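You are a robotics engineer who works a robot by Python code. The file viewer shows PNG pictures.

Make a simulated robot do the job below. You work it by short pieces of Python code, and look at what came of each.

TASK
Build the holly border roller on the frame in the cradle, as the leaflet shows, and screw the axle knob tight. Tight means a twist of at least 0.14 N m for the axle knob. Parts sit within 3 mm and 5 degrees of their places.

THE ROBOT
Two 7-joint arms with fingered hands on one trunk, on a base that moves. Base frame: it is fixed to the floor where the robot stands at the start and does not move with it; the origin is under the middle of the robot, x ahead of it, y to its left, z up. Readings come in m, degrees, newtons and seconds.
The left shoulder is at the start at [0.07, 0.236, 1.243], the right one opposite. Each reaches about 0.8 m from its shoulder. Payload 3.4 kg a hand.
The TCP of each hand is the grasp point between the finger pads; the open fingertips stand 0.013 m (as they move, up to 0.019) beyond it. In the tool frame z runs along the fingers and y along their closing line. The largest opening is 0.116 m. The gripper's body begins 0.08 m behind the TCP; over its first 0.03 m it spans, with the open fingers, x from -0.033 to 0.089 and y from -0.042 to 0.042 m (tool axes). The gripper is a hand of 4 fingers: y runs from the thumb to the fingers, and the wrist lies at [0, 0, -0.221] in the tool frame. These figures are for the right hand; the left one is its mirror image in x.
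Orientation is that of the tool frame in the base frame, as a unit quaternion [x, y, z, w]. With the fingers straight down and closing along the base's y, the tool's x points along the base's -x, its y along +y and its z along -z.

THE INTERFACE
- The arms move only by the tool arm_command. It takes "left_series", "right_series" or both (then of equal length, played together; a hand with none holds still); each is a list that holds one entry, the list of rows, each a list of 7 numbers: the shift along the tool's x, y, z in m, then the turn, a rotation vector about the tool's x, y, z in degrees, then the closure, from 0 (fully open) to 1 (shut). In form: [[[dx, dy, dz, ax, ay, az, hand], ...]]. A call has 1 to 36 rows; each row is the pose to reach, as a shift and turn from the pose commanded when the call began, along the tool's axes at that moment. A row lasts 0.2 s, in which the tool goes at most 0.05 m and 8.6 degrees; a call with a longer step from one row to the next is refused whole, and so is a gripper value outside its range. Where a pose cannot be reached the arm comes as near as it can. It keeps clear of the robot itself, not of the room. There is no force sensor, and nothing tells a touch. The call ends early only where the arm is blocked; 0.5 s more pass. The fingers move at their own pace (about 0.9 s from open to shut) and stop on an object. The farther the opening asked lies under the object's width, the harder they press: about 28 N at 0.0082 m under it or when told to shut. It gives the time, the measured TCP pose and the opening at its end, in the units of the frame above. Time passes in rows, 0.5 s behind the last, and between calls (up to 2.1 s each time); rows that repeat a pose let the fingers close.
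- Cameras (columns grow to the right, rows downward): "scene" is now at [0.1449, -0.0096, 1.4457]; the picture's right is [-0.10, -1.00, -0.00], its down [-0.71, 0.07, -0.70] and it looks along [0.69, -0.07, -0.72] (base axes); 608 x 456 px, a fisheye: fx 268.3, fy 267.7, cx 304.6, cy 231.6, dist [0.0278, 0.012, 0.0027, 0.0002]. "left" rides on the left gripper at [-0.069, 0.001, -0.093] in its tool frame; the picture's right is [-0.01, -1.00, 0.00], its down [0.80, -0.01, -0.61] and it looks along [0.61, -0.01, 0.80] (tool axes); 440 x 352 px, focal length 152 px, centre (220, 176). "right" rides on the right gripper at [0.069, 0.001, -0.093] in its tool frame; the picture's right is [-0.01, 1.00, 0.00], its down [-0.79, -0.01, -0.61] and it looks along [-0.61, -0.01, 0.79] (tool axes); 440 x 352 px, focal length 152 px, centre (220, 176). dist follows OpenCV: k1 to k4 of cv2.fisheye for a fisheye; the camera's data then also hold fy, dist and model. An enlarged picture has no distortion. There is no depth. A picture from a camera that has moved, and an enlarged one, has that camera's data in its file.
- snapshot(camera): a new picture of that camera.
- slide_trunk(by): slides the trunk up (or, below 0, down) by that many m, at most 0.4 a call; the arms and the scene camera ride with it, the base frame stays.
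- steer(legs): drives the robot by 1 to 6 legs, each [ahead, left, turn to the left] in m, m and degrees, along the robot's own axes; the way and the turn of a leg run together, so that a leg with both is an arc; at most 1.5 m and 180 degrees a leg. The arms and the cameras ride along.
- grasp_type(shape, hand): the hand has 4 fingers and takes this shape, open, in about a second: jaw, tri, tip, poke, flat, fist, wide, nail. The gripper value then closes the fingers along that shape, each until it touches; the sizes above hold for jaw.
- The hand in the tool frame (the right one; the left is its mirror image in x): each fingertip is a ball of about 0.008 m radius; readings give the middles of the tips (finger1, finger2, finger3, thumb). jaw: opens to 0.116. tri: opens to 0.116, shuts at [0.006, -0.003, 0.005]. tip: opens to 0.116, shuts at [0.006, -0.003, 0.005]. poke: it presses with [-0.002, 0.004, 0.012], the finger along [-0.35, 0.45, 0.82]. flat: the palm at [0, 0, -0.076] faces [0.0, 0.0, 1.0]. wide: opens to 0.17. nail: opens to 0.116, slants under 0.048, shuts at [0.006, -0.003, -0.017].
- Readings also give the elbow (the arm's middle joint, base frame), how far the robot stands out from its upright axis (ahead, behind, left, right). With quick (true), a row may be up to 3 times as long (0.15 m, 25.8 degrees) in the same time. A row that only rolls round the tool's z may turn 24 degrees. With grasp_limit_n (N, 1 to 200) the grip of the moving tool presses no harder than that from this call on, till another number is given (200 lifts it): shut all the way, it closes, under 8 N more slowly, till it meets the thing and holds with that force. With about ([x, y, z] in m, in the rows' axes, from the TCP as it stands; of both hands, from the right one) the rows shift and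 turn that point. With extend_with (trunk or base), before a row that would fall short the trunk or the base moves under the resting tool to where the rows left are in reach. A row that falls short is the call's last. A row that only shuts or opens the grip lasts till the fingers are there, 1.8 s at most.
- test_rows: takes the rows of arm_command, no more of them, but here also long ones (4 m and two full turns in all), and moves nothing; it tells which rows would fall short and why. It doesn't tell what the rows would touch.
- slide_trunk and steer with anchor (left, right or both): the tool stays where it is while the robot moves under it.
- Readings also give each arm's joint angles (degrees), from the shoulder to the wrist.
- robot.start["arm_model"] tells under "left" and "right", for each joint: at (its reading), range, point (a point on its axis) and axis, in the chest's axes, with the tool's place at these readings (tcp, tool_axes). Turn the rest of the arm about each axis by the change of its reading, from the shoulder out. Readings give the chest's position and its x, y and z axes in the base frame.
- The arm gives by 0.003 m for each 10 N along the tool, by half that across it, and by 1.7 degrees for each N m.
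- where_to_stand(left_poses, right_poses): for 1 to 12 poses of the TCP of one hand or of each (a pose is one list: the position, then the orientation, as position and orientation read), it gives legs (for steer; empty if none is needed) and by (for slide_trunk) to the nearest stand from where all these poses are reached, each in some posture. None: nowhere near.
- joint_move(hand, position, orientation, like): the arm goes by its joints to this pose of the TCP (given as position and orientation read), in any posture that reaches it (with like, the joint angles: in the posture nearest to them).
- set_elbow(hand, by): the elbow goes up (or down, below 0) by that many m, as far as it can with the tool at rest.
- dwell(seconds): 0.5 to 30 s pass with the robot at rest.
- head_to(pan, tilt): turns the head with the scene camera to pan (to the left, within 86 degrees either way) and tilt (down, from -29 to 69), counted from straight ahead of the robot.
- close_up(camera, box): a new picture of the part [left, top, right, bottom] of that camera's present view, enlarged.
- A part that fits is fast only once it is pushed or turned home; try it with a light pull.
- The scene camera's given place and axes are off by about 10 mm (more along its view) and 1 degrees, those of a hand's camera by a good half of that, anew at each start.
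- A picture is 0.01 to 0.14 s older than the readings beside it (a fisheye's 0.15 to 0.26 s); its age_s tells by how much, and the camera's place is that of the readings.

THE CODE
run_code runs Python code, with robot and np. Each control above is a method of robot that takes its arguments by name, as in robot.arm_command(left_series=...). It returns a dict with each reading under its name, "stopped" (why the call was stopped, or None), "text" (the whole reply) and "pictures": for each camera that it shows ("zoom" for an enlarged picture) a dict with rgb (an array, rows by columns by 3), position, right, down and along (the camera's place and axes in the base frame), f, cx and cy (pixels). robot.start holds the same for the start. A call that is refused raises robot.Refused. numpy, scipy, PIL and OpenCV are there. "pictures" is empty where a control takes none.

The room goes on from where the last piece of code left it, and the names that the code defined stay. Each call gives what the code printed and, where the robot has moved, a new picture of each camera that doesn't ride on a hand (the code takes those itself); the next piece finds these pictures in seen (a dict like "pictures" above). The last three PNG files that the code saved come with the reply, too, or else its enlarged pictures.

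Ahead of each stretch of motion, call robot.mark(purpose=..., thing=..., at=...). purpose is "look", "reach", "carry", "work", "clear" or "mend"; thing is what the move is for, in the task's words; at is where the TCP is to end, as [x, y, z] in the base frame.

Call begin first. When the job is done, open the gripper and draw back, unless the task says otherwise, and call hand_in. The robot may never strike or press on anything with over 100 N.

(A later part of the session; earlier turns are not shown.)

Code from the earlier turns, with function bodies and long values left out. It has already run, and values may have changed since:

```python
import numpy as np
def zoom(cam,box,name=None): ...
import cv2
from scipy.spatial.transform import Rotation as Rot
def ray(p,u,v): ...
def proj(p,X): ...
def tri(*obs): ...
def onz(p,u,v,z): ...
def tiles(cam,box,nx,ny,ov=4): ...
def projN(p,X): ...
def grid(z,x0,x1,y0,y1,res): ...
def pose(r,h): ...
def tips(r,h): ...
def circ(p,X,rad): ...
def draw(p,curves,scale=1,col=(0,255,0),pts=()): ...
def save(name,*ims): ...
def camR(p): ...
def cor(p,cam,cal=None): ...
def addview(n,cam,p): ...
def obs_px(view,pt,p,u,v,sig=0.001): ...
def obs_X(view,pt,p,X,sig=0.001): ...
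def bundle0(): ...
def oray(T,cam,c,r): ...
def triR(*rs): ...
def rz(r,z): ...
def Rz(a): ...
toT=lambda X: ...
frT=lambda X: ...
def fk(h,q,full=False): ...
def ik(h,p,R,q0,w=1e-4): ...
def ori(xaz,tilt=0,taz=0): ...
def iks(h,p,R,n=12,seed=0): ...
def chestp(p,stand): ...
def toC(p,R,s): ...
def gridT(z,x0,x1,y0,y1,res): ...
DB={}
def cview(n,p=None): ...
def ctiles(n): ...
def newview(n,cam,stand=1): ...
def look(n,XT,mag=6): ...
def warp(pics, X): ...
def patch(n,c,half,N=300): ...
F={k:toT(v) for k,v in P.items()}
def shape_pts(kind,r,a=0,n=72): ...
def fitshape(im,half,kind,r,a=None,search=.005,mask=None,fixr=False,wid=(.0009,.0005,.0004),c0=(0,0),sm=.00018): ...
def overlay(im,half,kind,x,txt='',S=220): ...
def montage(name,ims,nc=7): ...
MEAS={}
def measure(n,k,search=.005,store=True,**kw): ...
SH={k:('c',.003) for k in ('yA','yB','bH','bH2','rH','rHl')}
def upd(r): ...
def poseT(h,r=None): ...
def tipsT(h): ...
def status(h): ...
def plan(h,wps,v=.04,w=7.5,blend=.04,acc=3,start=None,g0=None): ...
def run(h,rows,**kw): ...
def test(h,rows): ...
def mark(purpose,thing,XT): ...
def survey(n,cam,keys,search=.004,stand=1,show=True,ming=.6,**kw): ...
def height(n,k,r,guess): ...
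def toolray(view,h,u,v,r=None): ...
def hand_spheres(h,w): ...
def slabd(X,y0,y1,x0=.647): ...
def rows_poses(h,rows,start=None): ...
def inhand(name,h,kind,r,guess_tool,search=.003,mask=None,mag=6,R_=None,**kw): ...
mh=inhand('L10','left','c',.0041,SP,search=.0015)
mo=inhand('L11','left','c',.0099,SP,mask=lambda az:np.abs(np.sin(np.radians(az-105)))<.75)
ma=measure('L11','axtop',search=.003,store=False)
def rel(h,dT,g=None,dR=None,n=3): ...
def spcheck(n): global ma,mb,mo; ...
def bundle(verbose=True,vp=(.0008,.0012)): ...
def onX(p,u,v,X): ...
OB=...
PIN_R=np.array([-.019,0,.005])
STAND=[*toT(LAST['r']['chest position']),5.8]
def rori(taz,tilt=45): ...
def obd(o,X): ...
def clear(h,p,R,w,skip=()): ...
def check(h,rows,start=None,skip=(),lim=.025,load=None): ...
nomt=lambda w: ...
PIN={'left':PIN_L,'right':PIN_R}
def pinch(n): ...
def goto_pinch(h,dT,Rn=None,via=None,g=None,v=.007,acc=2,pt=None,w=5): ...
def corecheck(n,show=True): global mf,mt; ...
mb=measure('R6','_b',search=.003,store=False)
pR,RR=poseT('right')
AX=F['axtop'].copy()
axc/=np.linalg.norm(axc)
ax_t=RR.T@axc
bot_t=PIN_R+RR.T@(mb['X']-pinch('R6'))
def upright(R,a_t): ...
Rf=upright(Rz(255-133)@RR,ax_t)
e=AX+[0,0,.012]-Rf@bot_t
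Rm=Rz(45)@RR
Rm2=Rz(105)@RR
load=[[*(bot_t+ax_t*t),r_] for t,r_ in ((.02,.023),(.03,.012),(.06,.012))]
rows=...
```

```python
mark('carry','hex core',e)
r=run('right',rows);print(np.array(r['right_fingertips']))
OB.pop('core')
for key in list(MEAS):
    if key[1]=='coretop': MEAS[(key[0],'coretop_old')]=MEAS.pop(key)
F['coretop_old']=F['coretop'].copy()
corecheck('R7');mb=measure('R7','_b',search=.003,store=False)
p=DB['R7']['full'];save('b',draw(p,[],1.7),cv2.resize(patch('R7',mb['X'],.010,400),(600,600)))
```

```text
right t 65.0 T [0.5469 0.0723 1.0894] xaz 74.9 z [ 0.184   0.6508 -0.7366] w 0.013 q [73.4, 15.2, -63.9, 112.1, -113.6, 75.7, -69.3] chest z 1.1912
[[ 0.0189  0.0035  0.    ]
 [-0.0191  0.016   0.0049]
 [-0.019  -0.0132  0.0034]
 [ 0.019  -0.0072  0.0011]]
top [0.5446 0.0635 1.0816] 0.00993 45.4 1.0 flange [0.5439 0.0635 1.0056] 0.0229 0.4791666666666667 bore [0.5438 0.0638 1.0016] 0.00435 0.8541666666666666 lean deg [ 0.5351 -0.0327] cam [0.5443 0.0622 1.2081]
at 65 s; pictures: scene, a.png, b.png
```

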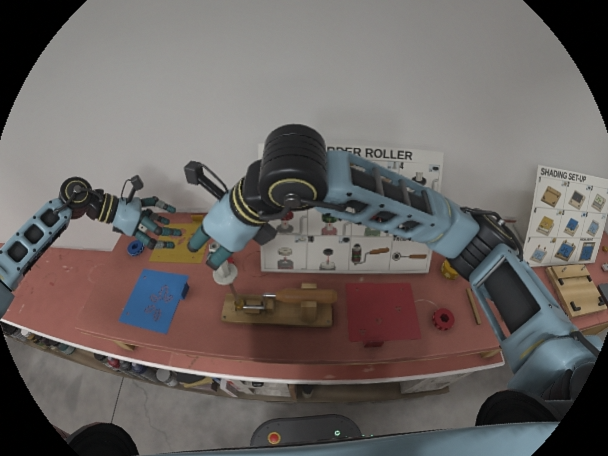

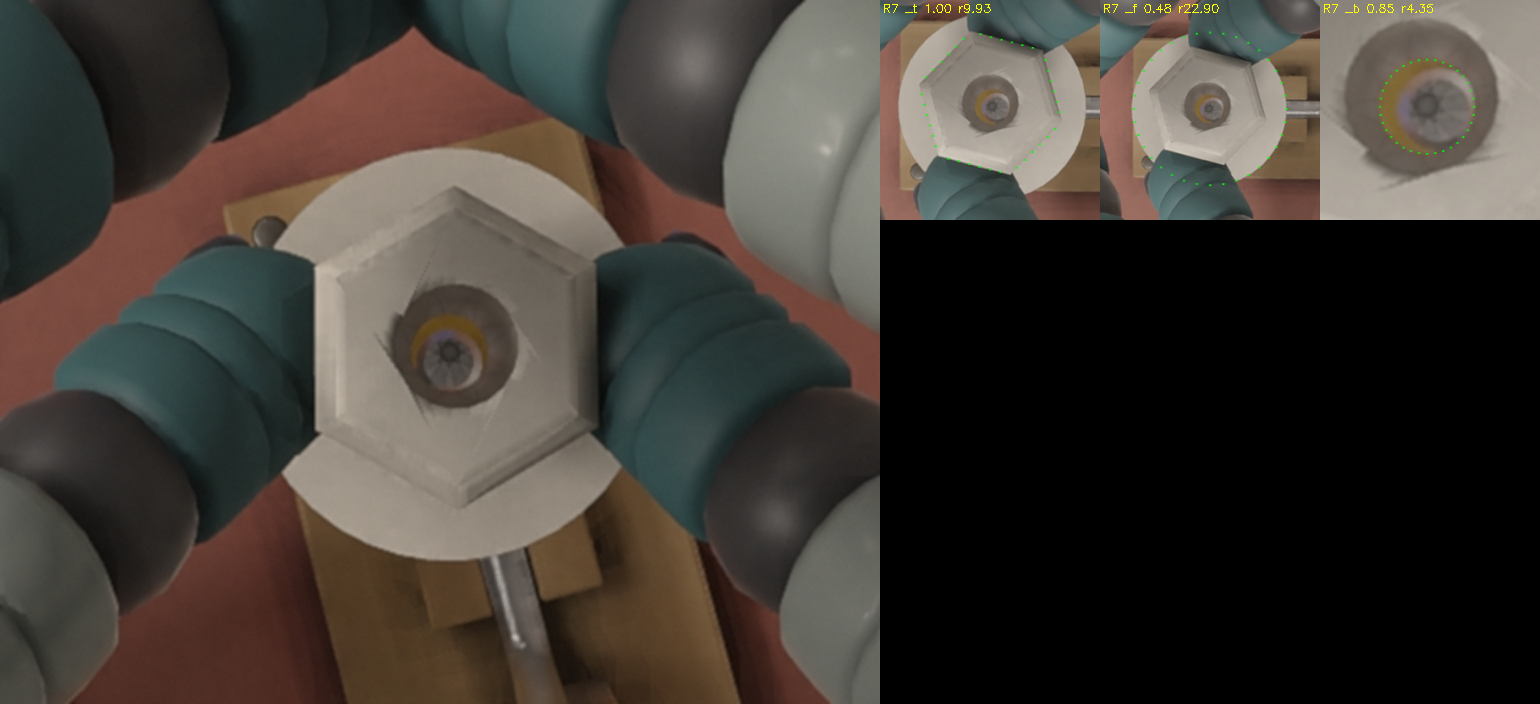

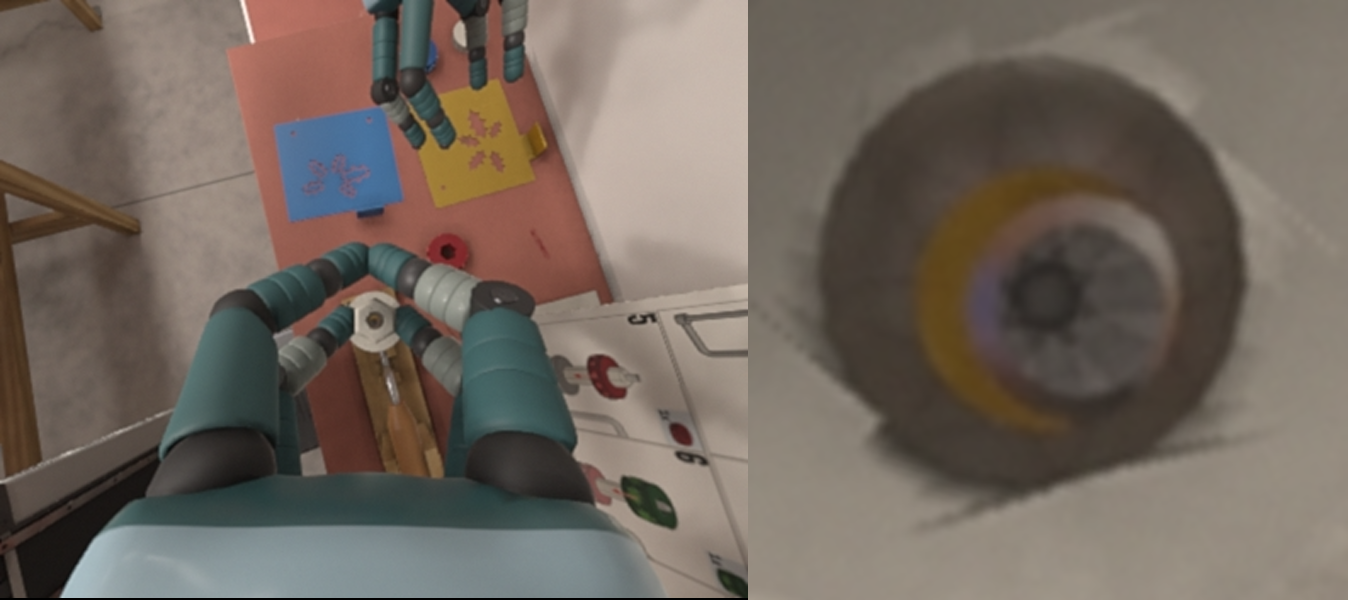

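```python
def corecheck(n,lm=('red1','yA','bH','bH2','scrL')):
    global mt,mf,mb,ma
    if n not in DB: newview(n,'right')
    ims=survey(n,'right',lm,search=.004) if lm else []
    if lm: bundle(0)
    pc=pinch(n);F['_t']=pc+[0,0,.0096];SH['_t']=('h',.01);F['_b']=pc+[0,0,.0096-.080];SH['_b']=('c',.0043)
    z_=look(n,F['_t']);mt=measure(n,'_t',search=.003,store=False);mb=measure(n,'_b',search=.003,store=False)
    ma=measure(n,'axtop',search=.0025,store=False)
    v=(mt['X']-mb['X'])/.079;print('top',mt['X'],round(mt['r'],5),round(mt['a'],1),mt['good'],'bore',mb['X'],round(mb['r'],5),mb['good'],'lean deg',np.degrees(v[:2]),'\naxle',ma['X'],round(ma['r'],5),ma['good'],'model',F['axtop'],'cam',toT(cview(n)['position']))
    save('a',draw(z_,[],1.5),cv2.resize(patch(n,mb['X'],.010,400),(528,528)),np.vstack([mb['im'],ma['im']]))
corecheck('R7')
v=(mt['X']-mb['X'])/.079;d=F['axtop']-mb['X'];print(d)
pR,RR=poseT('right');bot_t=PIN_R+RR.T@(mb['X']-pinch('R7'))
Rn=Rot.from_rotvec(np.cross(v/np.linalg.norm(v),[0,0,1])).as_matrix()@RR
rows,e=goto_pinch('right',[-.0003,-.0012,-.0055],Rn,via=[0,0,.003],pt=bot_t,v=.003)
mark('carry','hex core',e);r=run('right',rows);corecheck('R8')
```

```text
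dropped R7 scrL
top [0.5453 0.0627 1.0817] 0.00993 45.4 1.0 bore [0.5447 0.0631 1.0017] 0.00436 0.8333333333333334 lean deg [ 0.4426 -0.2365] 
axle [0.5443 0.0617 0.9934] 0.00303 0.71875 model [0.5447 0.0621 0.9934] cam [0.5449 0.0615 1.2082]
[-0.     -0.001  -0.0083]
right t 66.1 T [0.5452 0.0732 1.0844] xaz 75.9 z [ 0.1827  0.6534 -0.7347] w 0.013 q [72.9, 15.8, -64.3, 112.7, -114.0, 75.2, -69.9] chest z 1.1912
top [0.5446 0.0612 1.0773] 0.00993 45.9 1.0 bore [0.5443 0.062  0.9973] 0.00382 0.8333333333333334 lean deg [ 0.1966 -0.6222] 
axle [0.5442 0.0622 0.9937] 0.00295 0.9166666666666666 model [0.5446 0.0623 0.9937] cam [0.5432 0.0601 1.2038]
at 66 s; pictures: scene, a.png
```

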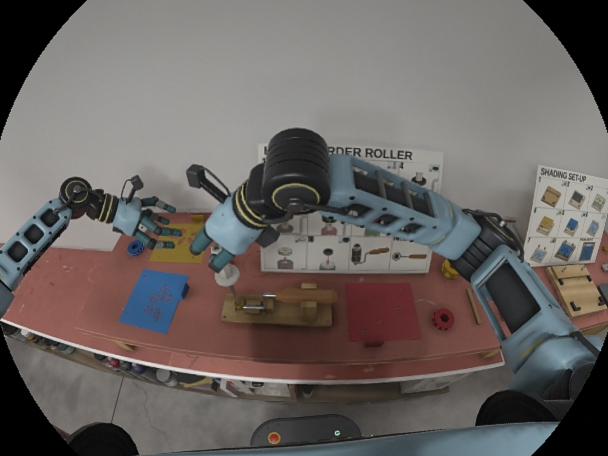

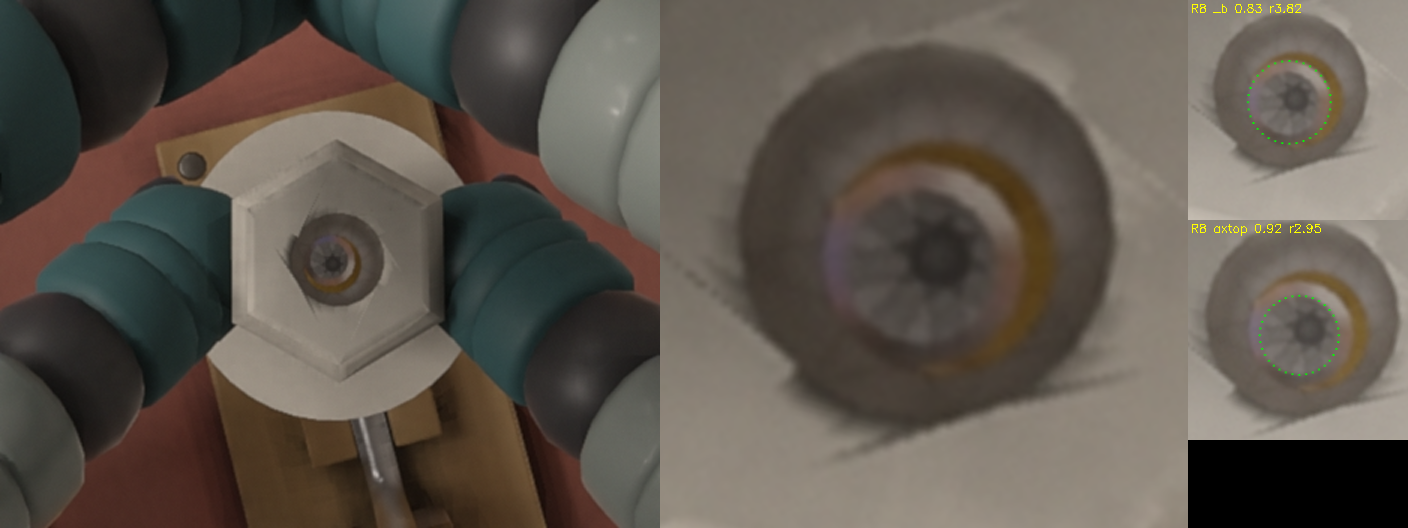

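```python
pR,RR=poseT('right');mark('carry','hex core',pR+[0,0,-.010])
rows=[rel('right',[-.0002,.0005,-z_],n=1)[0] for z_ in (.001,.003,.005,.0075,.010)]
r=run('right',rows);print(np.array(r['right_fingertips']),r['chest position']);corecheck('R9')
```

```text
right t 67.4 T [0.5464 0.0731 1.0738] xaz 75.9 z [ 0.1827  0.6534 -0.7347] w 0.013 q [71.8, 16.1, -65.4, 112.8, -115.2, 74.1, -70.1] chest z 1.1912
[[ 0.0189  0.0035  0.    ]
 [-0.0191  0.016   0.0049]
 [-0.019  -0.0132  0.0034]
 [ 0.019  -0.0072  0.0011]] [0.177, -0.0447, 1.1912]
top [0.5447 0.0622 1.067 ] 0.00994 45.8 0.9791666666666666 bore [0.5442 0.0623 0.987 ] 0.00407 0.96875 lean deg [ 0.3905 -0.1208] 
axle [0.5437 0.0619 0.994 ] 0.00336 0.6979166666666666 model [0.5445 0.0624 0.994 ] cam [0.5432 0.0611 1.1935]
at 67 s; pictures: scene, a.png
```

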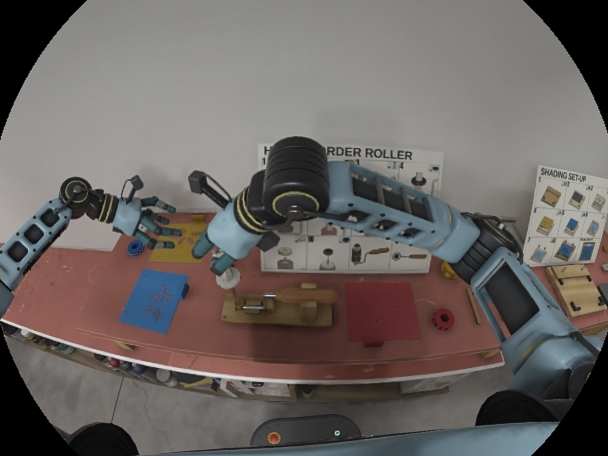

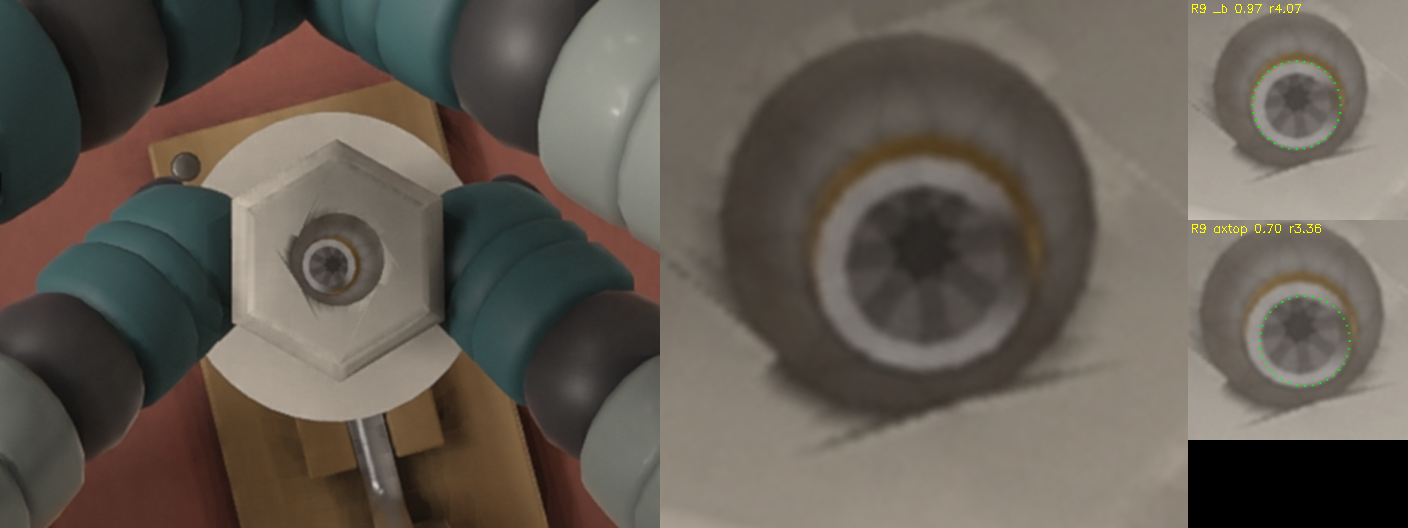

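```python
print(F['spon'])
dz=F['spon'][2]+.0005-mb['X'][2];print(dz)
pR,RR=poseT('right');e=pR+[-.0005,0,dz];mark('carry','hex core',e)
r=run('right',plan('right',[(pR+[-.0005,0,-.01],RR,None),(e,RR,None)],v=[.006,.009],acc=3));print(np.array(r['right_fingertips']),r['chest position'])
newview('R10','right');z_=look('R10',pinch('R10'),5);newview('L17','left');zl=look('L17',[.5445,.062,.90],4);newview('S10','scene');zs=look('S10',[.5445,.062,.92],6)
save('a',draw(z_,[],1.5),draw(zl,[],1.5));save('b',zs['rgb'])
```

```text
[0.5445 0.0621 0.8921]
-0.09444498586684225
right t 70.5 T [0.5457 0.0727 0.9809] xaz 75.8 z [ 0.1825  0.651  -0.7368] w 0.0131 q [62.6, 19.8, -73.7, 113.1, -125.4, 64.4, -71.7] chest z 1.1913
[[ 0.0189  0.0035  0.    ]
 [-0.0191  0.016   0.0049]
 [-0.019  -0.0132  0.0034]
 [ 0.019  -0.0072  0.0011]] [0.1767, -0.0442, 1.1913]
at 71 s; pictures: scene, a.png, b.png
```

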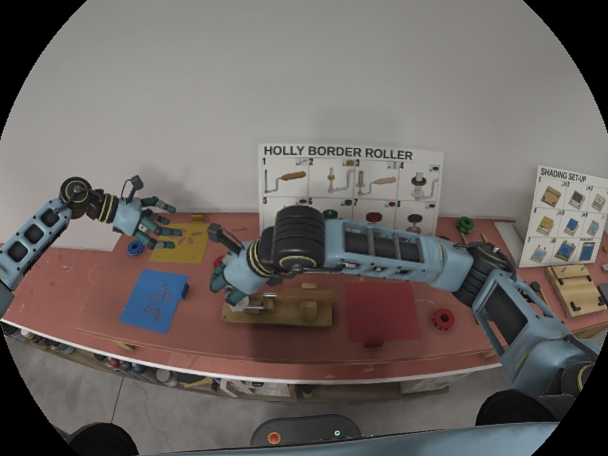

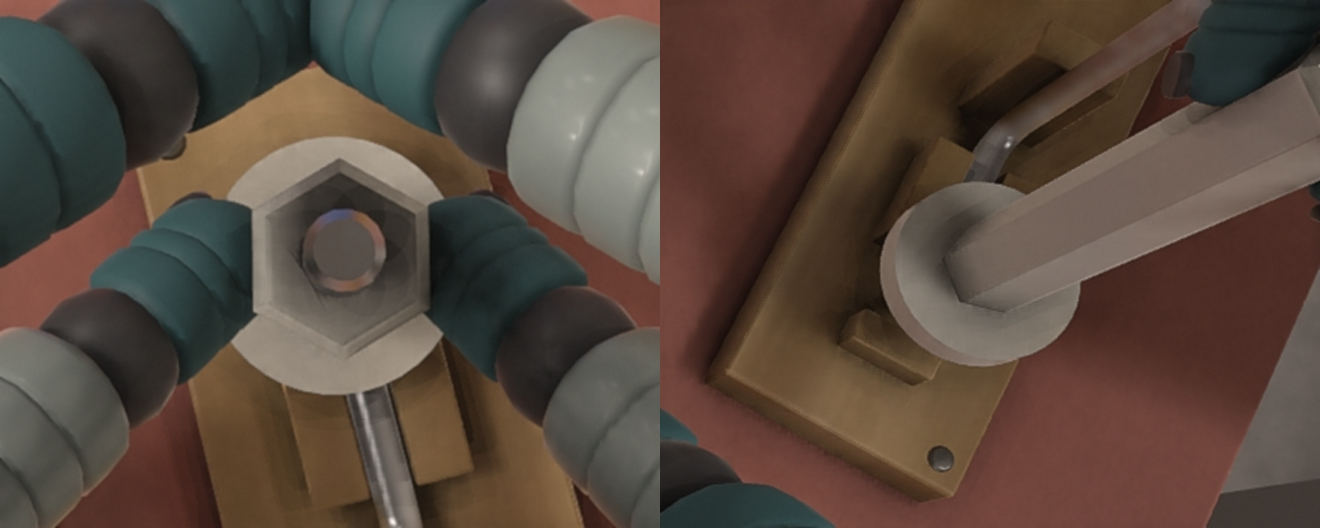

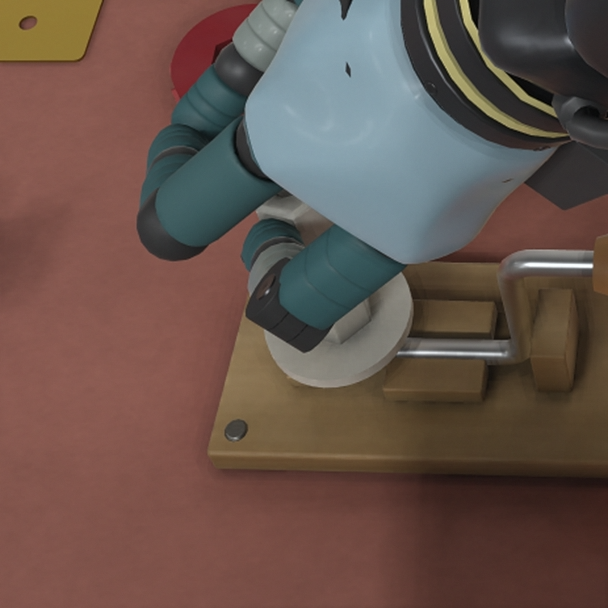

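```python
sdv=bundle(1);print({k:F[k] for k in ('k1','k2','green','red1','red2','knob','axtop','yA')})
ZT=F['yA'][2]-.0015;print(ZT)
AX=F['axtop'].copy()
OB['corep']=('cap',[AX[0],AX[1],.895],[AX[0],AX[1],.96],.0116)
for taz in range(180,301,10):
    R=rori(taz,42.3);o=[]
    for z_ in (.905,.919):
        p=np.r_[AX[:2],z_]-R@PIN_R;c=clear('right',p,R,.046);k=min(c,key=c.get);o.append((k,round(float(c[k]),4)))
    q,e=ik('right',*toC(p,R,STAND),np.array([62,20,-73,113,-125,64,-71.]));print(taz,o,q.round(0),round(e,4))
for taz in range(140,241,10):
    R=rori(taz,42.3);p=np.r_[F['k1'][:2],ZT+.008]-R@PIN_R;c=clear('right',p,R,.066,skip=('k1',));k=min(c,key=c.get)
    q,e=ik('right',*toC(p,R,STAND),np.array([60,80,-80,90,-110,40,-60.]));print('k1',taz,k,round(float(c[k]),4),q.round(0),round(e,4))
```

```text
scene [ -9.17   4.22 -13.91] [-1.02 -0.74 -0.51] sd [0.8  0.9  0.86] [0.07 0.06 0.05]
left [ 1.64 -6.86  2.32] [-0.58  0.47  0.43] sd [0.44 0.55 0.73] [0.07 0.06 0.06]
right [ 0.65 -0.48 -4.39] [ 0.05 -0.2  -0.39] sd [0.5  0.5  0.76] [0.06 0.05 0.05]
stand [ 0.0003  0.     -0.0003] zt 0.86147 0.00069 cost 30.8 n 182 worst [(('R1', 'knob'), 0.7), (('S1', 'red1'), 0.6), (('S0', 'coretop_old'), 0.6), (('S0', 'scrL'), 0.5)]
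{'k1': array([ 0.7439, -0.4702,  0.8698]), 'k2': array([ 0.6908, -0.58  ,  0.8696]), 'green': array([ 0.8113, -0.5705,  0.8878]), 'red1': array([0.662 , 0.1267, 0.874 ]), 'red2': array([ 0.5126, -0.3961,  0.874 ]), 'knob': array([ 0.5768, -0.7313,  0.8758]), 'axtop': array([0.5445, 0.0624, 0.994 ]), 'yA': array([0.6861, 0.219 , 0.8614])}
0.8599337944546501
180 [('corep', 0.0114), ('corep', 0.0114)] [  60.   -9.  -87.   95. -162.  108.    6.] 0.0
190 [('crank', 0.0054), ('crank', 0.0064)] [  60.   -4.  -87.  101. -162.  102.   -2.] 0.0
200 [('crank', -0.0018), ('crank', 0.0029)] [  59.    1.  -86.  106. -162.   96.  -10.] 0.0
210 [('crank', -0.0071), ('crank', 0.0019)] [  56.    5.  -83.  109. -162.   89.  -21.] 0.0
220 [('crank', -0.0059), ('crank', 0.0047)] [  53.    9.  -79.  112. -159.   83.  -33.] 0.0
230 [('crank', 0.001), ('crank', 0.0104)] [  54.   13.  -78.  113. -153.   75.  -43.] 0.0
240 [('crank', 0.0075), ('corep', 0.0114)] [  57.   17.  -79.  112. -144.   67.  -52.] 0.0
250 [('corep', 0.0114), ('corep', 0.0114)] [  57.   19.  -77.  111. -135.   62.  -66.] 0.0
260 [('corep', 0.0114), ('corep', 0.0114)] [  59.   20.  -77.  108. -123.   58.  -82.] 0.0
270 [('handle', 0.0098), ('corep', 0.0114)] [  59.   20.  -75.  103. -112.   58.  -99.] 0.0
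280 [('corep', 0.0114), ('corep', 0.0114)] [  57.   18.  -71.   98. -103.   62. -115.] 0.0
290 [('corep', 0.0114), ('corep', 0.0114)] [  56.   14.  -67.   91.  -97.   68. -130.] 0.0
300 [('crank', 0.0078), ('corep', 0.0114)] [  56.   10.  -64.   84.  -93.   76. -143.] 0.0
k1 140 leaf -0.0114 [  60.   64.  -78.   98. -149.   73.    2.] 0.0
k1 150 leaf -0.0011 [  58.   68.  -77.  100. -148.   65.   -6.] 0.0
k1 160 leaf 0.0104 [  57.   72.  -77.  102. -146.   55.  -15.] 0.0
k1 170 table 0.0208 [  56.   76.  -78.  102. -142.   46.  -26.] 0.0
k1 180 table 0.0208 [  60.   78.  -82.  100. -133.   36.  -40.] 0.0
k1 190 table 0.0208 [  58.   80.  -80.   97. -118.   30.  -62.] 0.0
k1 200 yel 0.019 [ 60.  80. -81.  92. -95.  27. -91.] 0.0
k1 210 yel 0.0133 [  52.   78.  -72.   87.  -76.   31. -120.] 0.0
k1 220 yel 0.0095 [  47.   75.  -63.   80.  -65.   40. -140.] 0.0
k1 230 yel 0.0079 [  45.   70.  -57.   71.  -61.   51. -154.] 0.0
k1 240 yel 0.0085 [  47.   65.  -53.   62.  -62.   63. -166.] 0.0
at 71 s; pictures: none, as the robot has not moved
```

```python
pR,RR=poseT('right');u=Rz(255)@[1,0,0]
Rg=rori(170,42.3);hov=np.r_[F['k1'][:2],ZT+.008+.025]-Rg@PIN_R
rows=[[0,0,0,0,0,0,.62]]+plan('right',[(pR+u*.012+[0,0,.03],RR,.55),([.575,-.06,1.04],rori(245,42.3),.42),([.635,-.27,1.025],rori(212,42.3),.40),([.68,-.45,.985],rori(178,42.3),.40),(hov+[-.008,0,.025],Rg,.40),(hov,Rg,.40)],v=[.015,.04,.045,.04,.028,.012],g0=.62)
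check('right',rows);test('right',rows)
```

```text
clearance {'leaf': 0.0074, 'axle': 0.0165, 'k1': 0.0209, 'corep': 0.0096}
25 rows: every row is in reach
right fingertips at the last pose, as now bent (base frame): [[0.882, -0.201, 0.923], [0.859, -0.217, 0.893], [0.854, -0.187, 0.894], [0.881, -0.19, 0.922]]
at 71 s; pictures: scene
```

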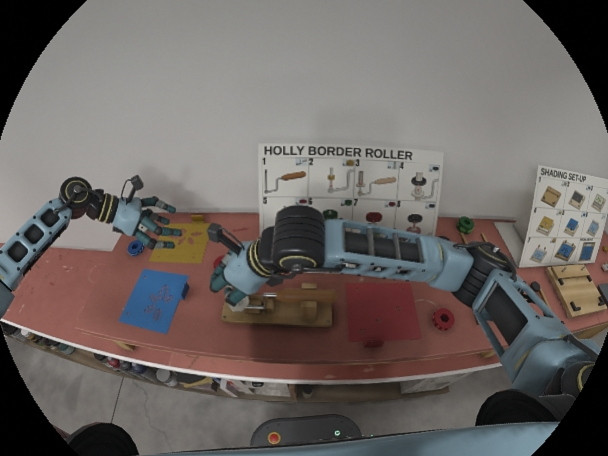

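```python
rows=[[0,0,0,0,0,0,.62]]+plan('right',[(pR+u*.012+[0,0,.03],RR,.55),([.575,-.06,1.04],rori(245,42.3),.42),([.625,-.27,1.03],rori(212,42.3),.40),([.66,-.478,1.0],rori(180,42.3),.40),(hov+[-.008,-.004,.025],Rg,.40),(hov,Rg,.40)],v=[.015,.04,.045,.04,.028,.012],g0=.62)
check('right',rows)
mark('clear','hex core',pR+[0,-.012,.03])
mark('reach','black disc',hov)
r=run('right',rows);print(np.array(r['right_fingertips']))
def ringhover(n,h,k,lm):
    p=newview(n,h);ims=survey(n,h,list(lm),search=.004);bundle(0)
    look(n,F[k],3.5);m=measure(n,k,search=.004,store=False);print(k,'seen',m['X'],'model',F[k],'r',round(m['r'],5),'hex',round(m['a'],1),m['good'])
    SH['_o']=('c',.026);F['_o']=m['X'].copy();mo=measure(n,'_o',search=.001,store=False,wid=(.002,.0008,.0004));print('outer',mo['X'],mo['r'],mo['good'])
    save('a',draw(p,[],1.7,pts=[proj(cview(n,p),frT(pinch(n)))]),np.vstack([m['im'],mo['im']]));print('ring-pinch',m['X']-pinch(n));return m
m=ringhover('R11','right','k1',('k2','green','yel'))
newview('S11','scene');zs=look('S11',[.5445,.062,.93],6);newview('L18','left');zl=look('L18',[.5445,.062,.93],2.5);save('b',zs['rgb'],draw(zl,[],1.7))
```

```text
clearance {'leaf': 0.0164, 'axle': 0.0165, 'k1': 0.0209, 'corep': 0.0096}
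right t 77.6 T [ 0.7535 -0.4719  0.9085] xaz -9.9 z [ 0.6659 -0.1193 -0.7365] w 0.068 q [44.7, 77.1, -60.4, 104.9, -139.4, 50.2, -30.8] chest z 1.1926
[[ 0.0196  0.0417  0.0044]
 [-0.0185  0.042   0.0039]
 [-0.0191 -0.0423  0.0047]
 [ 0.0185 -0.0421  0.004 ]]
dropped R11 k2
dropped R11 yel
k1 seen [ 0.7441 -0.4704  0.8698] model [ 0.7437 -0.4702  0.8698] r 0.01027 hex 16.0 0.9270833333333334
outer [ 0.7446 -0.4704  0.8698] 0.025811705380458485 0.5416666666666666
ring-pinch [ 0.0005  0.001  -0.0221]
at 78 s; pictures: scene, a.png, b.png
```

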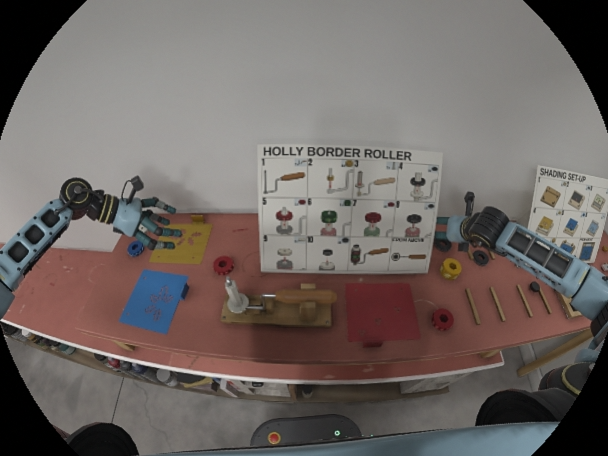

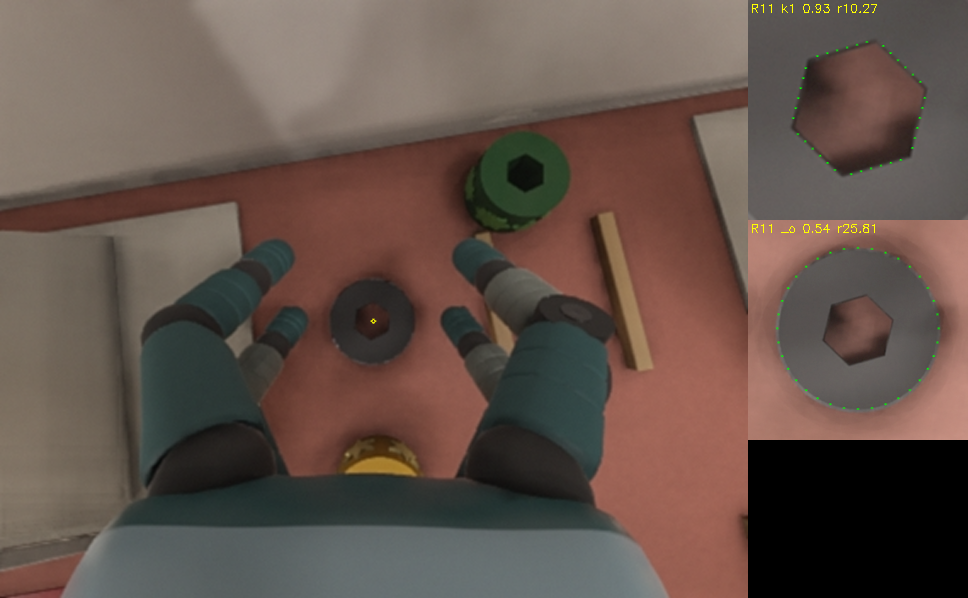

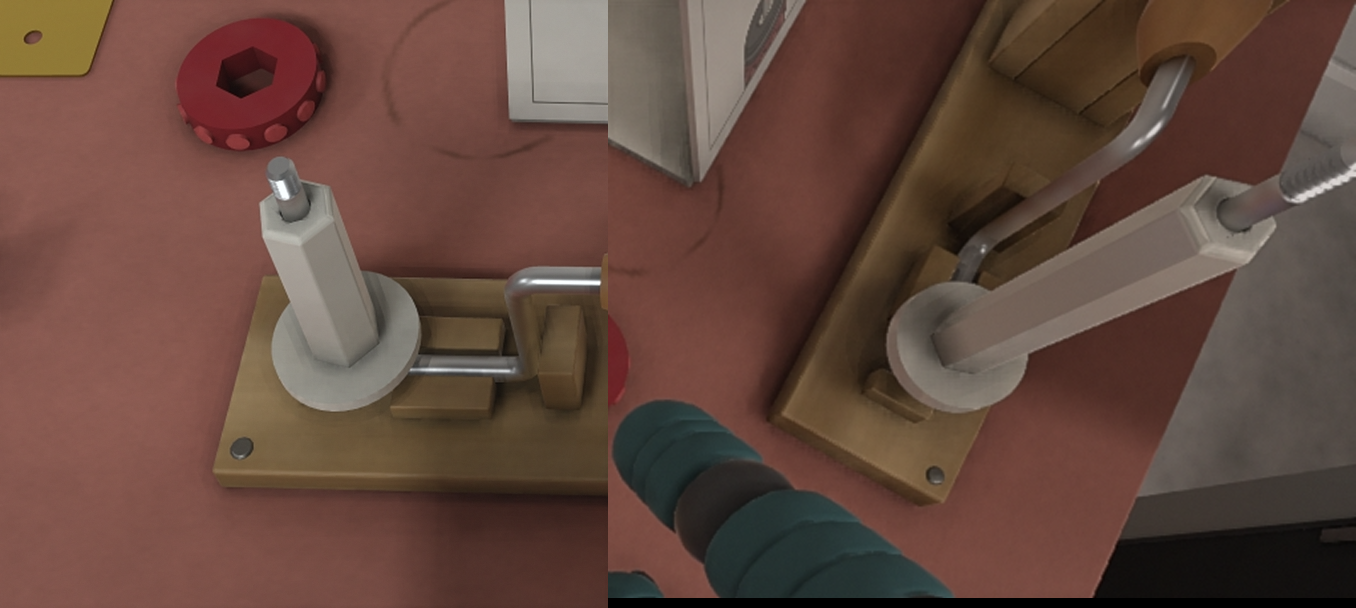

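```python
F['flange']=np.r_[AX[:2],.896];SH['flange']=('c',.0229);F['chex']=np.r_[AX[:2],.9705];SH['chex']=('h',.01)
ims=survey('S11','scene',['red1','yA','bH','bH2','scrL','scrR','rH','rHl','flange','chex'],search=.003,ming=.4)+survey('L18','left',['red1','yA','yB','bH','scrL','flange','chex'],search=.003,ming=.4)
bundle(1);print('flange',F['flange'],'core hex',F['chex'],[(n,round(m_['a'],1)) for (n,k),m_ in MEAS.items() if k=='chex']);montage('b',ims,9)
d=m['X']-pinch('R11');d[2]=-.0221-.0098+.0077;print(d)
rows,e=goto_pinch('right',d,via=[0,0,.012]);mark('reach','black disc',e)
r=run('right',rows);print(np.array(r['right_fingertips']),r['chest position'])
newview('R12','right');z_=look('R12',F['k1'],3);m=measure('R12','k1',search=.004,store=False);print('ring-pinch',m['X']-pinch('R12'),m['r'],'pinch',pinch('R12'))
save('a',draw(z_,[],1.7,pts=[proj(cview('R12',z_),frT(pinch('R12')))]))
```

```text
scene [ -9.36   4.14 -13.93] [-1.03 -0.72 -0.49] sd [0.76 0.86 0.82] [0.07 0.06 0.05]
left [ 1.61 -6.79  2.1 ] [-0.59  0.46  0.45] sd [0.42 0.51 0.72] [0.07 0.06 0.05]
right [ 0.77 -0.66 -4.53] [ 0.05 -0.21 -0.37] sd [0.47 0.46 0.74] [0.06 0.05 0.05]
stand [ 0.0002  0.0001 -0.0004] zt 0.86156 0.00066 cost 33.8 n 200 worst [(('S11', 'flange'), 1.3), (('R1', 'knob'), 0.7), (('S1', 'red1'), 0.6), (('S0', 'coretop_old'), 0.6)]
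flange [0.543  0.0607 0.8952] core hex [0.5441 0.0619 0.9704] [('S11', np.float64(46.5)), ('L18', np.float64(47.1))]
[ 0.0005  0.001  -0.0242]
right t 79.1 T [ 0.7539 -0.4718  0.8855] xaz -9.9 z [ 0.6659 -0.1193 -0.7365] w 0.068 q [42.7, 75.4, -61.4, 102.9, -142.7, 48.0, -28.7] chest z 1.1926
[[ 0.0196  0.0417  0.0044]
 [-0.0185  0.042   0.0039]
 [-0.0191 -0.0423  0.0047]
 [ 0.0185 -0.0421  0.004 ]] [0.1782, -0.0458, 1.1926]
ring-pinch [0.0003 0.0001 0.0004] 0.010282792607694824 pinch [ 0.7429 -0.47    0.8695]
at 79 s; pictures: scene, b.png, a.png
```

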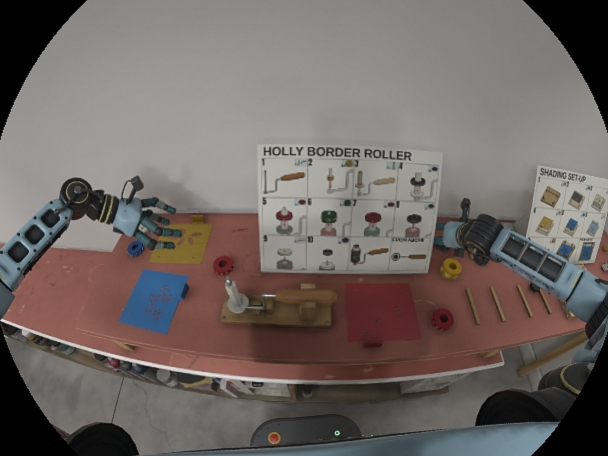

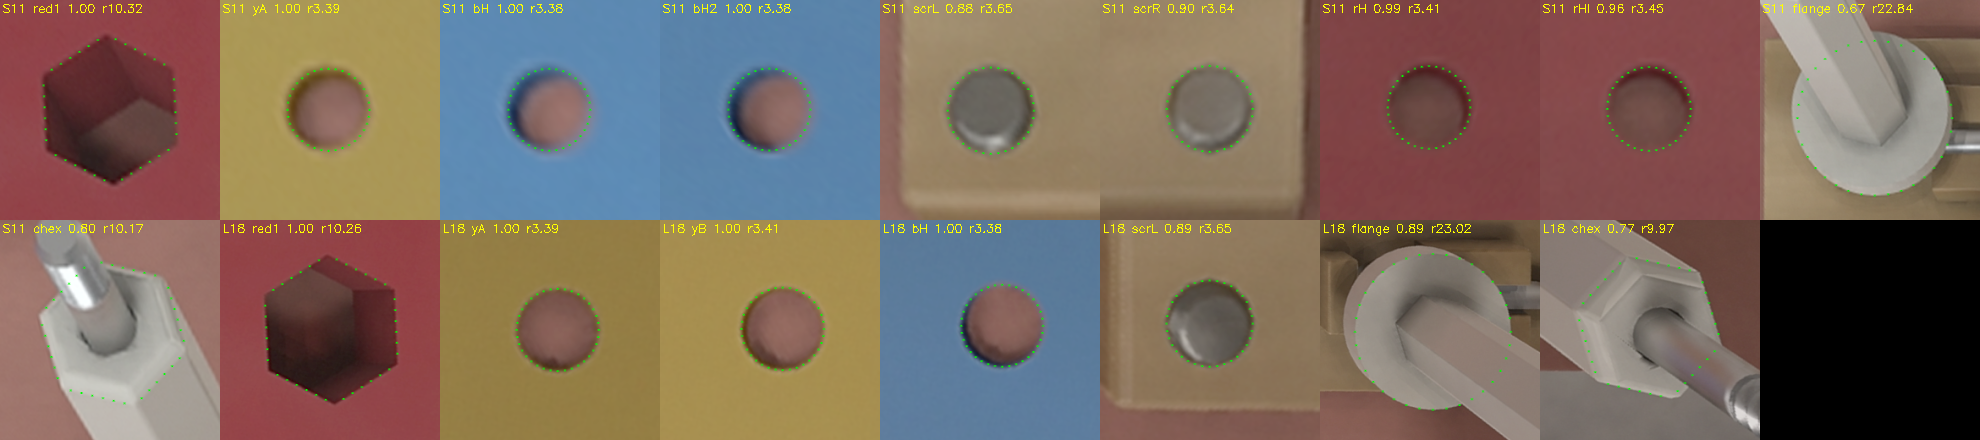

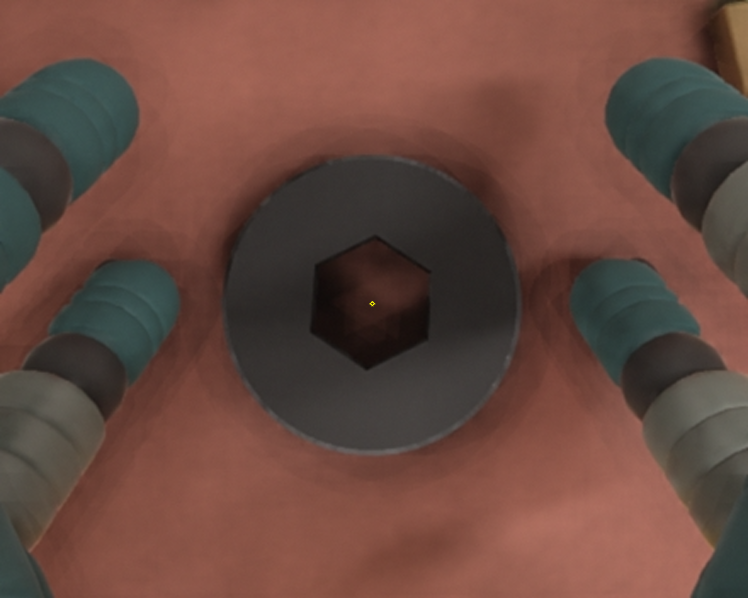

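```python
MEAS.pop(('S11','flange'),None);MEAS.pop(('L18','flange'),None)
def retire(k):
    for key in list(MEAS):
        if key[1]==k: MEAS[(key[0],k+'_old')]=MEAS.pop(key)
    F[k+'_old']=F[k].copy();OB.pop(k,None)
mark('reach','black disc',poseT('right')[0])
d=[.0003,.0001,-.0016]
r=run('right',rel('right',d,g=.47,n=1)+rel('right',d,g=.67,n=1),grasp_limit_n=15);print(np.array(r['right_fingertips']),r['chest position'])
mark('carry','black disc',[.545,.07,1.02])
r=run('right',rel('right',[0,0,.012],n=3));print(np.array(r['right_fingertips']),r['chest position'])
retire('k1')
def ringcheck(n,h,top,rout=.026,mag=3):
    "held ring: hex on its top face, `top` above the pinch"
    global mh,mo
    if n not in DB: newview(n,h)
    F['_r']=pinch(n)+[0,0,top];SH['_r']=('h',.01033);z_=look(n,F['_r'],mag);z2=look(n,F['_r'],5.5)
    mh=measure(n,'_r',search=.003,store=False);F['_o']=mh['X'].copy();SH['_o']=('c',rout);mo=measure(n,'_o',search=.001,store=False,wid=(.0015,.0008,.0004))
    print('hex',mh['X'],'r',round(mh['r'],5),'a',round(mh['a'],1),round(mh['good'],2),'outer',mo['X'],round(mo['r'],5),round(mo['good'],2),'pinch',pinch(n),'cam',toT(cview(n)['position']))
    save('a',draw(z_,[],1.5),cv2.resize(patch(n,mh['X'],.016,400),(528,528)),np.vstack([mh['im'],mo['im']]))
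ringcheck('R13','right',.001)
```

```text
right t 80.6 T [ 0.7534 -0.4704  0.8865] xaz -9.8 z [ 0.6664 -0.1167 -0.7364] w 0.041 q [42.7, 75.3, -61.3, 103.0, -142.7, 48.0, -28.7] chest z 1.1922
[[ 0.0195  0.0262  0.005 ]
 [-0.0186  0.0332  0.0046]
 [-0.0189 -0.0318  0.0046]
 [ 0.0191 -0.0265  0.0048]] [0.1775, -0.0461, 1.1922]
right t 81.8 T [ 0.7536 -0.4709  0.8959] xaz -9.9 z [ 0.6659 -0.1193 -0.7365] w 0.0402 q [43.4, 76.2, -60.7, 104.1, -141.3, 49.1, -29.6] chest z 1.1923
[[ 0.0189  0.0267  0.0052]
 [-0.0187  0.0304  0.005 ]
 [-0.0188 -0.0318  0.0058]
 [ 0.0191 -0.0265  0.0048]] [0.1779, -0.0464, 1.1923]
hex [ 0.7433 -0.4699  0.8808] r 0.00983 a 15.4 0.7 outer [ 0.7437 -0.4705  0.8808] 0.02567 0.53 pinch [ 0.7425 -0.4696  0.8798] cam [ 0.7416 -0.471   1.0159]
at 82 s; pictures: scene, a.png
```

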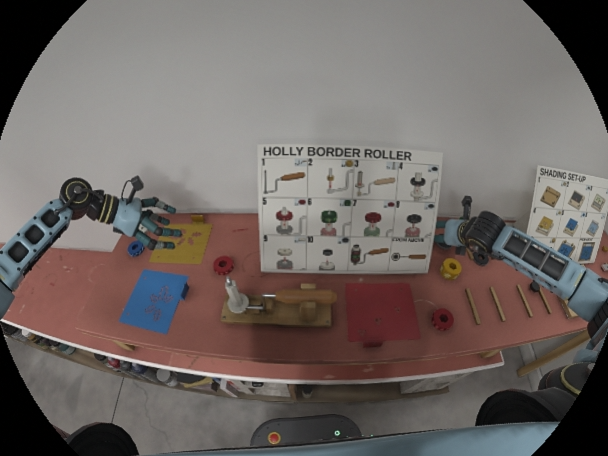

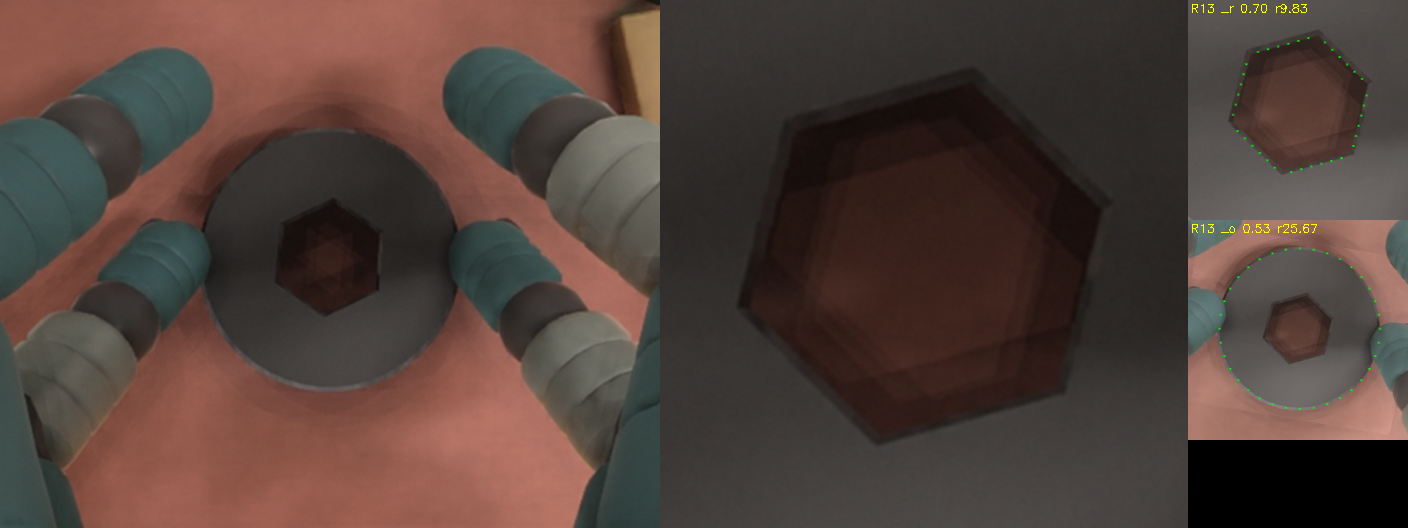

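```python
CH=46.3;CTOP=.9718
def ringload(h,top,th,r=.026):
    p,R=poseT(h);c=PIN[h]+R.T@[0,0,top-th/2];o=[]
    for a_ in range(0,360,30): o.append([*(c+R.T@(Rz(a_)@[r-th/2,0,0])),th/2])
    return o
pR,RR=poseT('right');ctr=PIN_R+RR.T@((mo['X']+mh['X'])/2-pinch('R13'))
rot=(CH-15.8)%60+60;Rf=Rz(rot)@RR;print(rot)
e=np.r_[AX[:2],CTOP+.004+.010]-Rf@ctr
rows=plan('right',[(pR+[-.012,-.004,.04],RR,None),([.66,-.478,1.0],Rz(10)@RR,None),([.625,-.27,1.045],Rz(45)@RR,None),([.57,-.03,1.055],Rz(rot-5)@RR,None),(e+[0,0,.045],Rf,None),(e+[0,0,.02],Rf,None),(e,Rf,None)],v=[.02,.035,.045,.045,.028,.012,.008])
check('right',rows,load=ringload('right',.001,.01));test('right',rows)
```

```text
90.5
clearance {'leaf': 0.0155, 'axle': 0.0144, 'corep': 0.0169, 'L_axle': 0.0111, 'L_corep': 0.0122}
27 rows: every row is in reach
right fingertips at the last pose, as now bent (base frame): [[0.518, 0.269, 1.011], [0.526, 0.242, 0.985], [0.464, 0.232, 0.985], [0.464, 0.26, 1.011]]
at 82 s; pictures: scene
```

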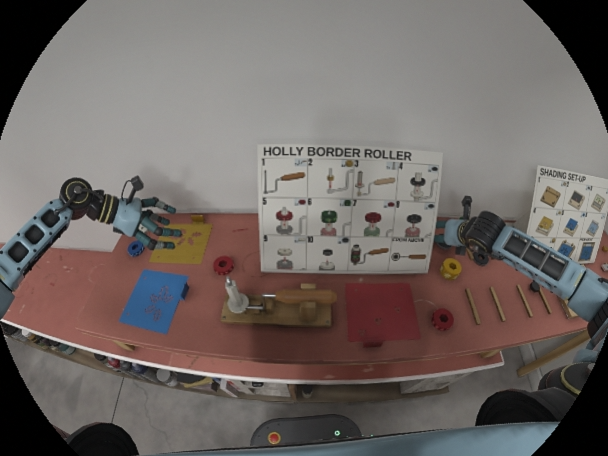

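```python
mark('carry','black disc',e)
r=run('right',rows);print(np.array(r['right_fingertips']))
def fitcheck(n,h,top,th,lm):
    "held ring over the core: hole (top face) against the core's inner top hexagon and the axle tip"
    global mh,mo,mc,ma
    newview(n,h);survey(n,h,list(lm),search=.004);bundle(0)
    F['_r']=pinch(n)+[0,0,top];SH['_r']=('h',.01033);z_=look(n,F['_r'],3);z2=look(n,F['_r'],6)
    mh=measure(n,'_r',search=.003,store=False);F['_o']=mh['X'].copy();SH['_o']=('c',.0257);mo=measure(n,'_o',search=.001,store=False,wid=(.0015,.0008,.0004))
    F['_c']=np.r_[AX[:2],CTOP];SH['_c']=('h',.0088);mc=measure(n,'_c',search=.002,store=False,a=CH,wid=(.0005,.0004,.0003));SH['_a']=('c',.003);F['_a']=F['axtop'].copy();ma=measure(n,'_a',search=.002,store=False,wid=(.0004,.0003))
    for nm,m_ in (('hole',mh),('outer',mo),('core',mc),('axle',ma)): print(nm,m_['X'],'r %.2f a %.1f good %.2f'%(m_['r']*1e3,m_['a'],m_['good']))
    print('pinch',pinch(n),'cam',toT(cview(n)['position']))
    im=cv2.resize(patch(n,mh['X'],.016,500),(660,660));im=(255*(im/255.)**.75).astype(np.uint8)
    save('a',draw(z_,[],1.4),im,np.vstack([mh['im'],mc['im'],ma['im']]))
fitcheck('R14','right',.001,.01,('red1','yA','bH','bH2','scrL'))
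```

```text
right t 88.2 T [0.5461 0.0716 1.0032] xaz 80.6 z [ 0.1126  0.665  -0.7383] w 0.0399 q [65.4, 19.5, -71.0, 111.1, -116.3, 65.3, -79.5] chest z 1.1883
[[ 0.0189  0.0267  0.0052]
 [-0.0187  0.0304  0.005 ]
 [-0.0188 -0.031   0.0054]
 [ 0.0191 -0.0265  0.0048]]
dropped R14 scrL
hole [0.545  0.0622 0.9876] r 9.95 a 45.3 good 0.81
outer [0.5454 0.0622 0.9876] r 26.09 a 0.0 good 0.88
core [0.5437 0.0638 0.9718] r 8.88 a 47.4 good 0.60
axle [0.5441 0.0622 0.9938] r 2.99 a 0.0 good 0.99
pinch [0.5448 0.0611 0.9866] cam [0.5461 0.0603 1.1227]
at 88 s; pictures: scene, a.png
```

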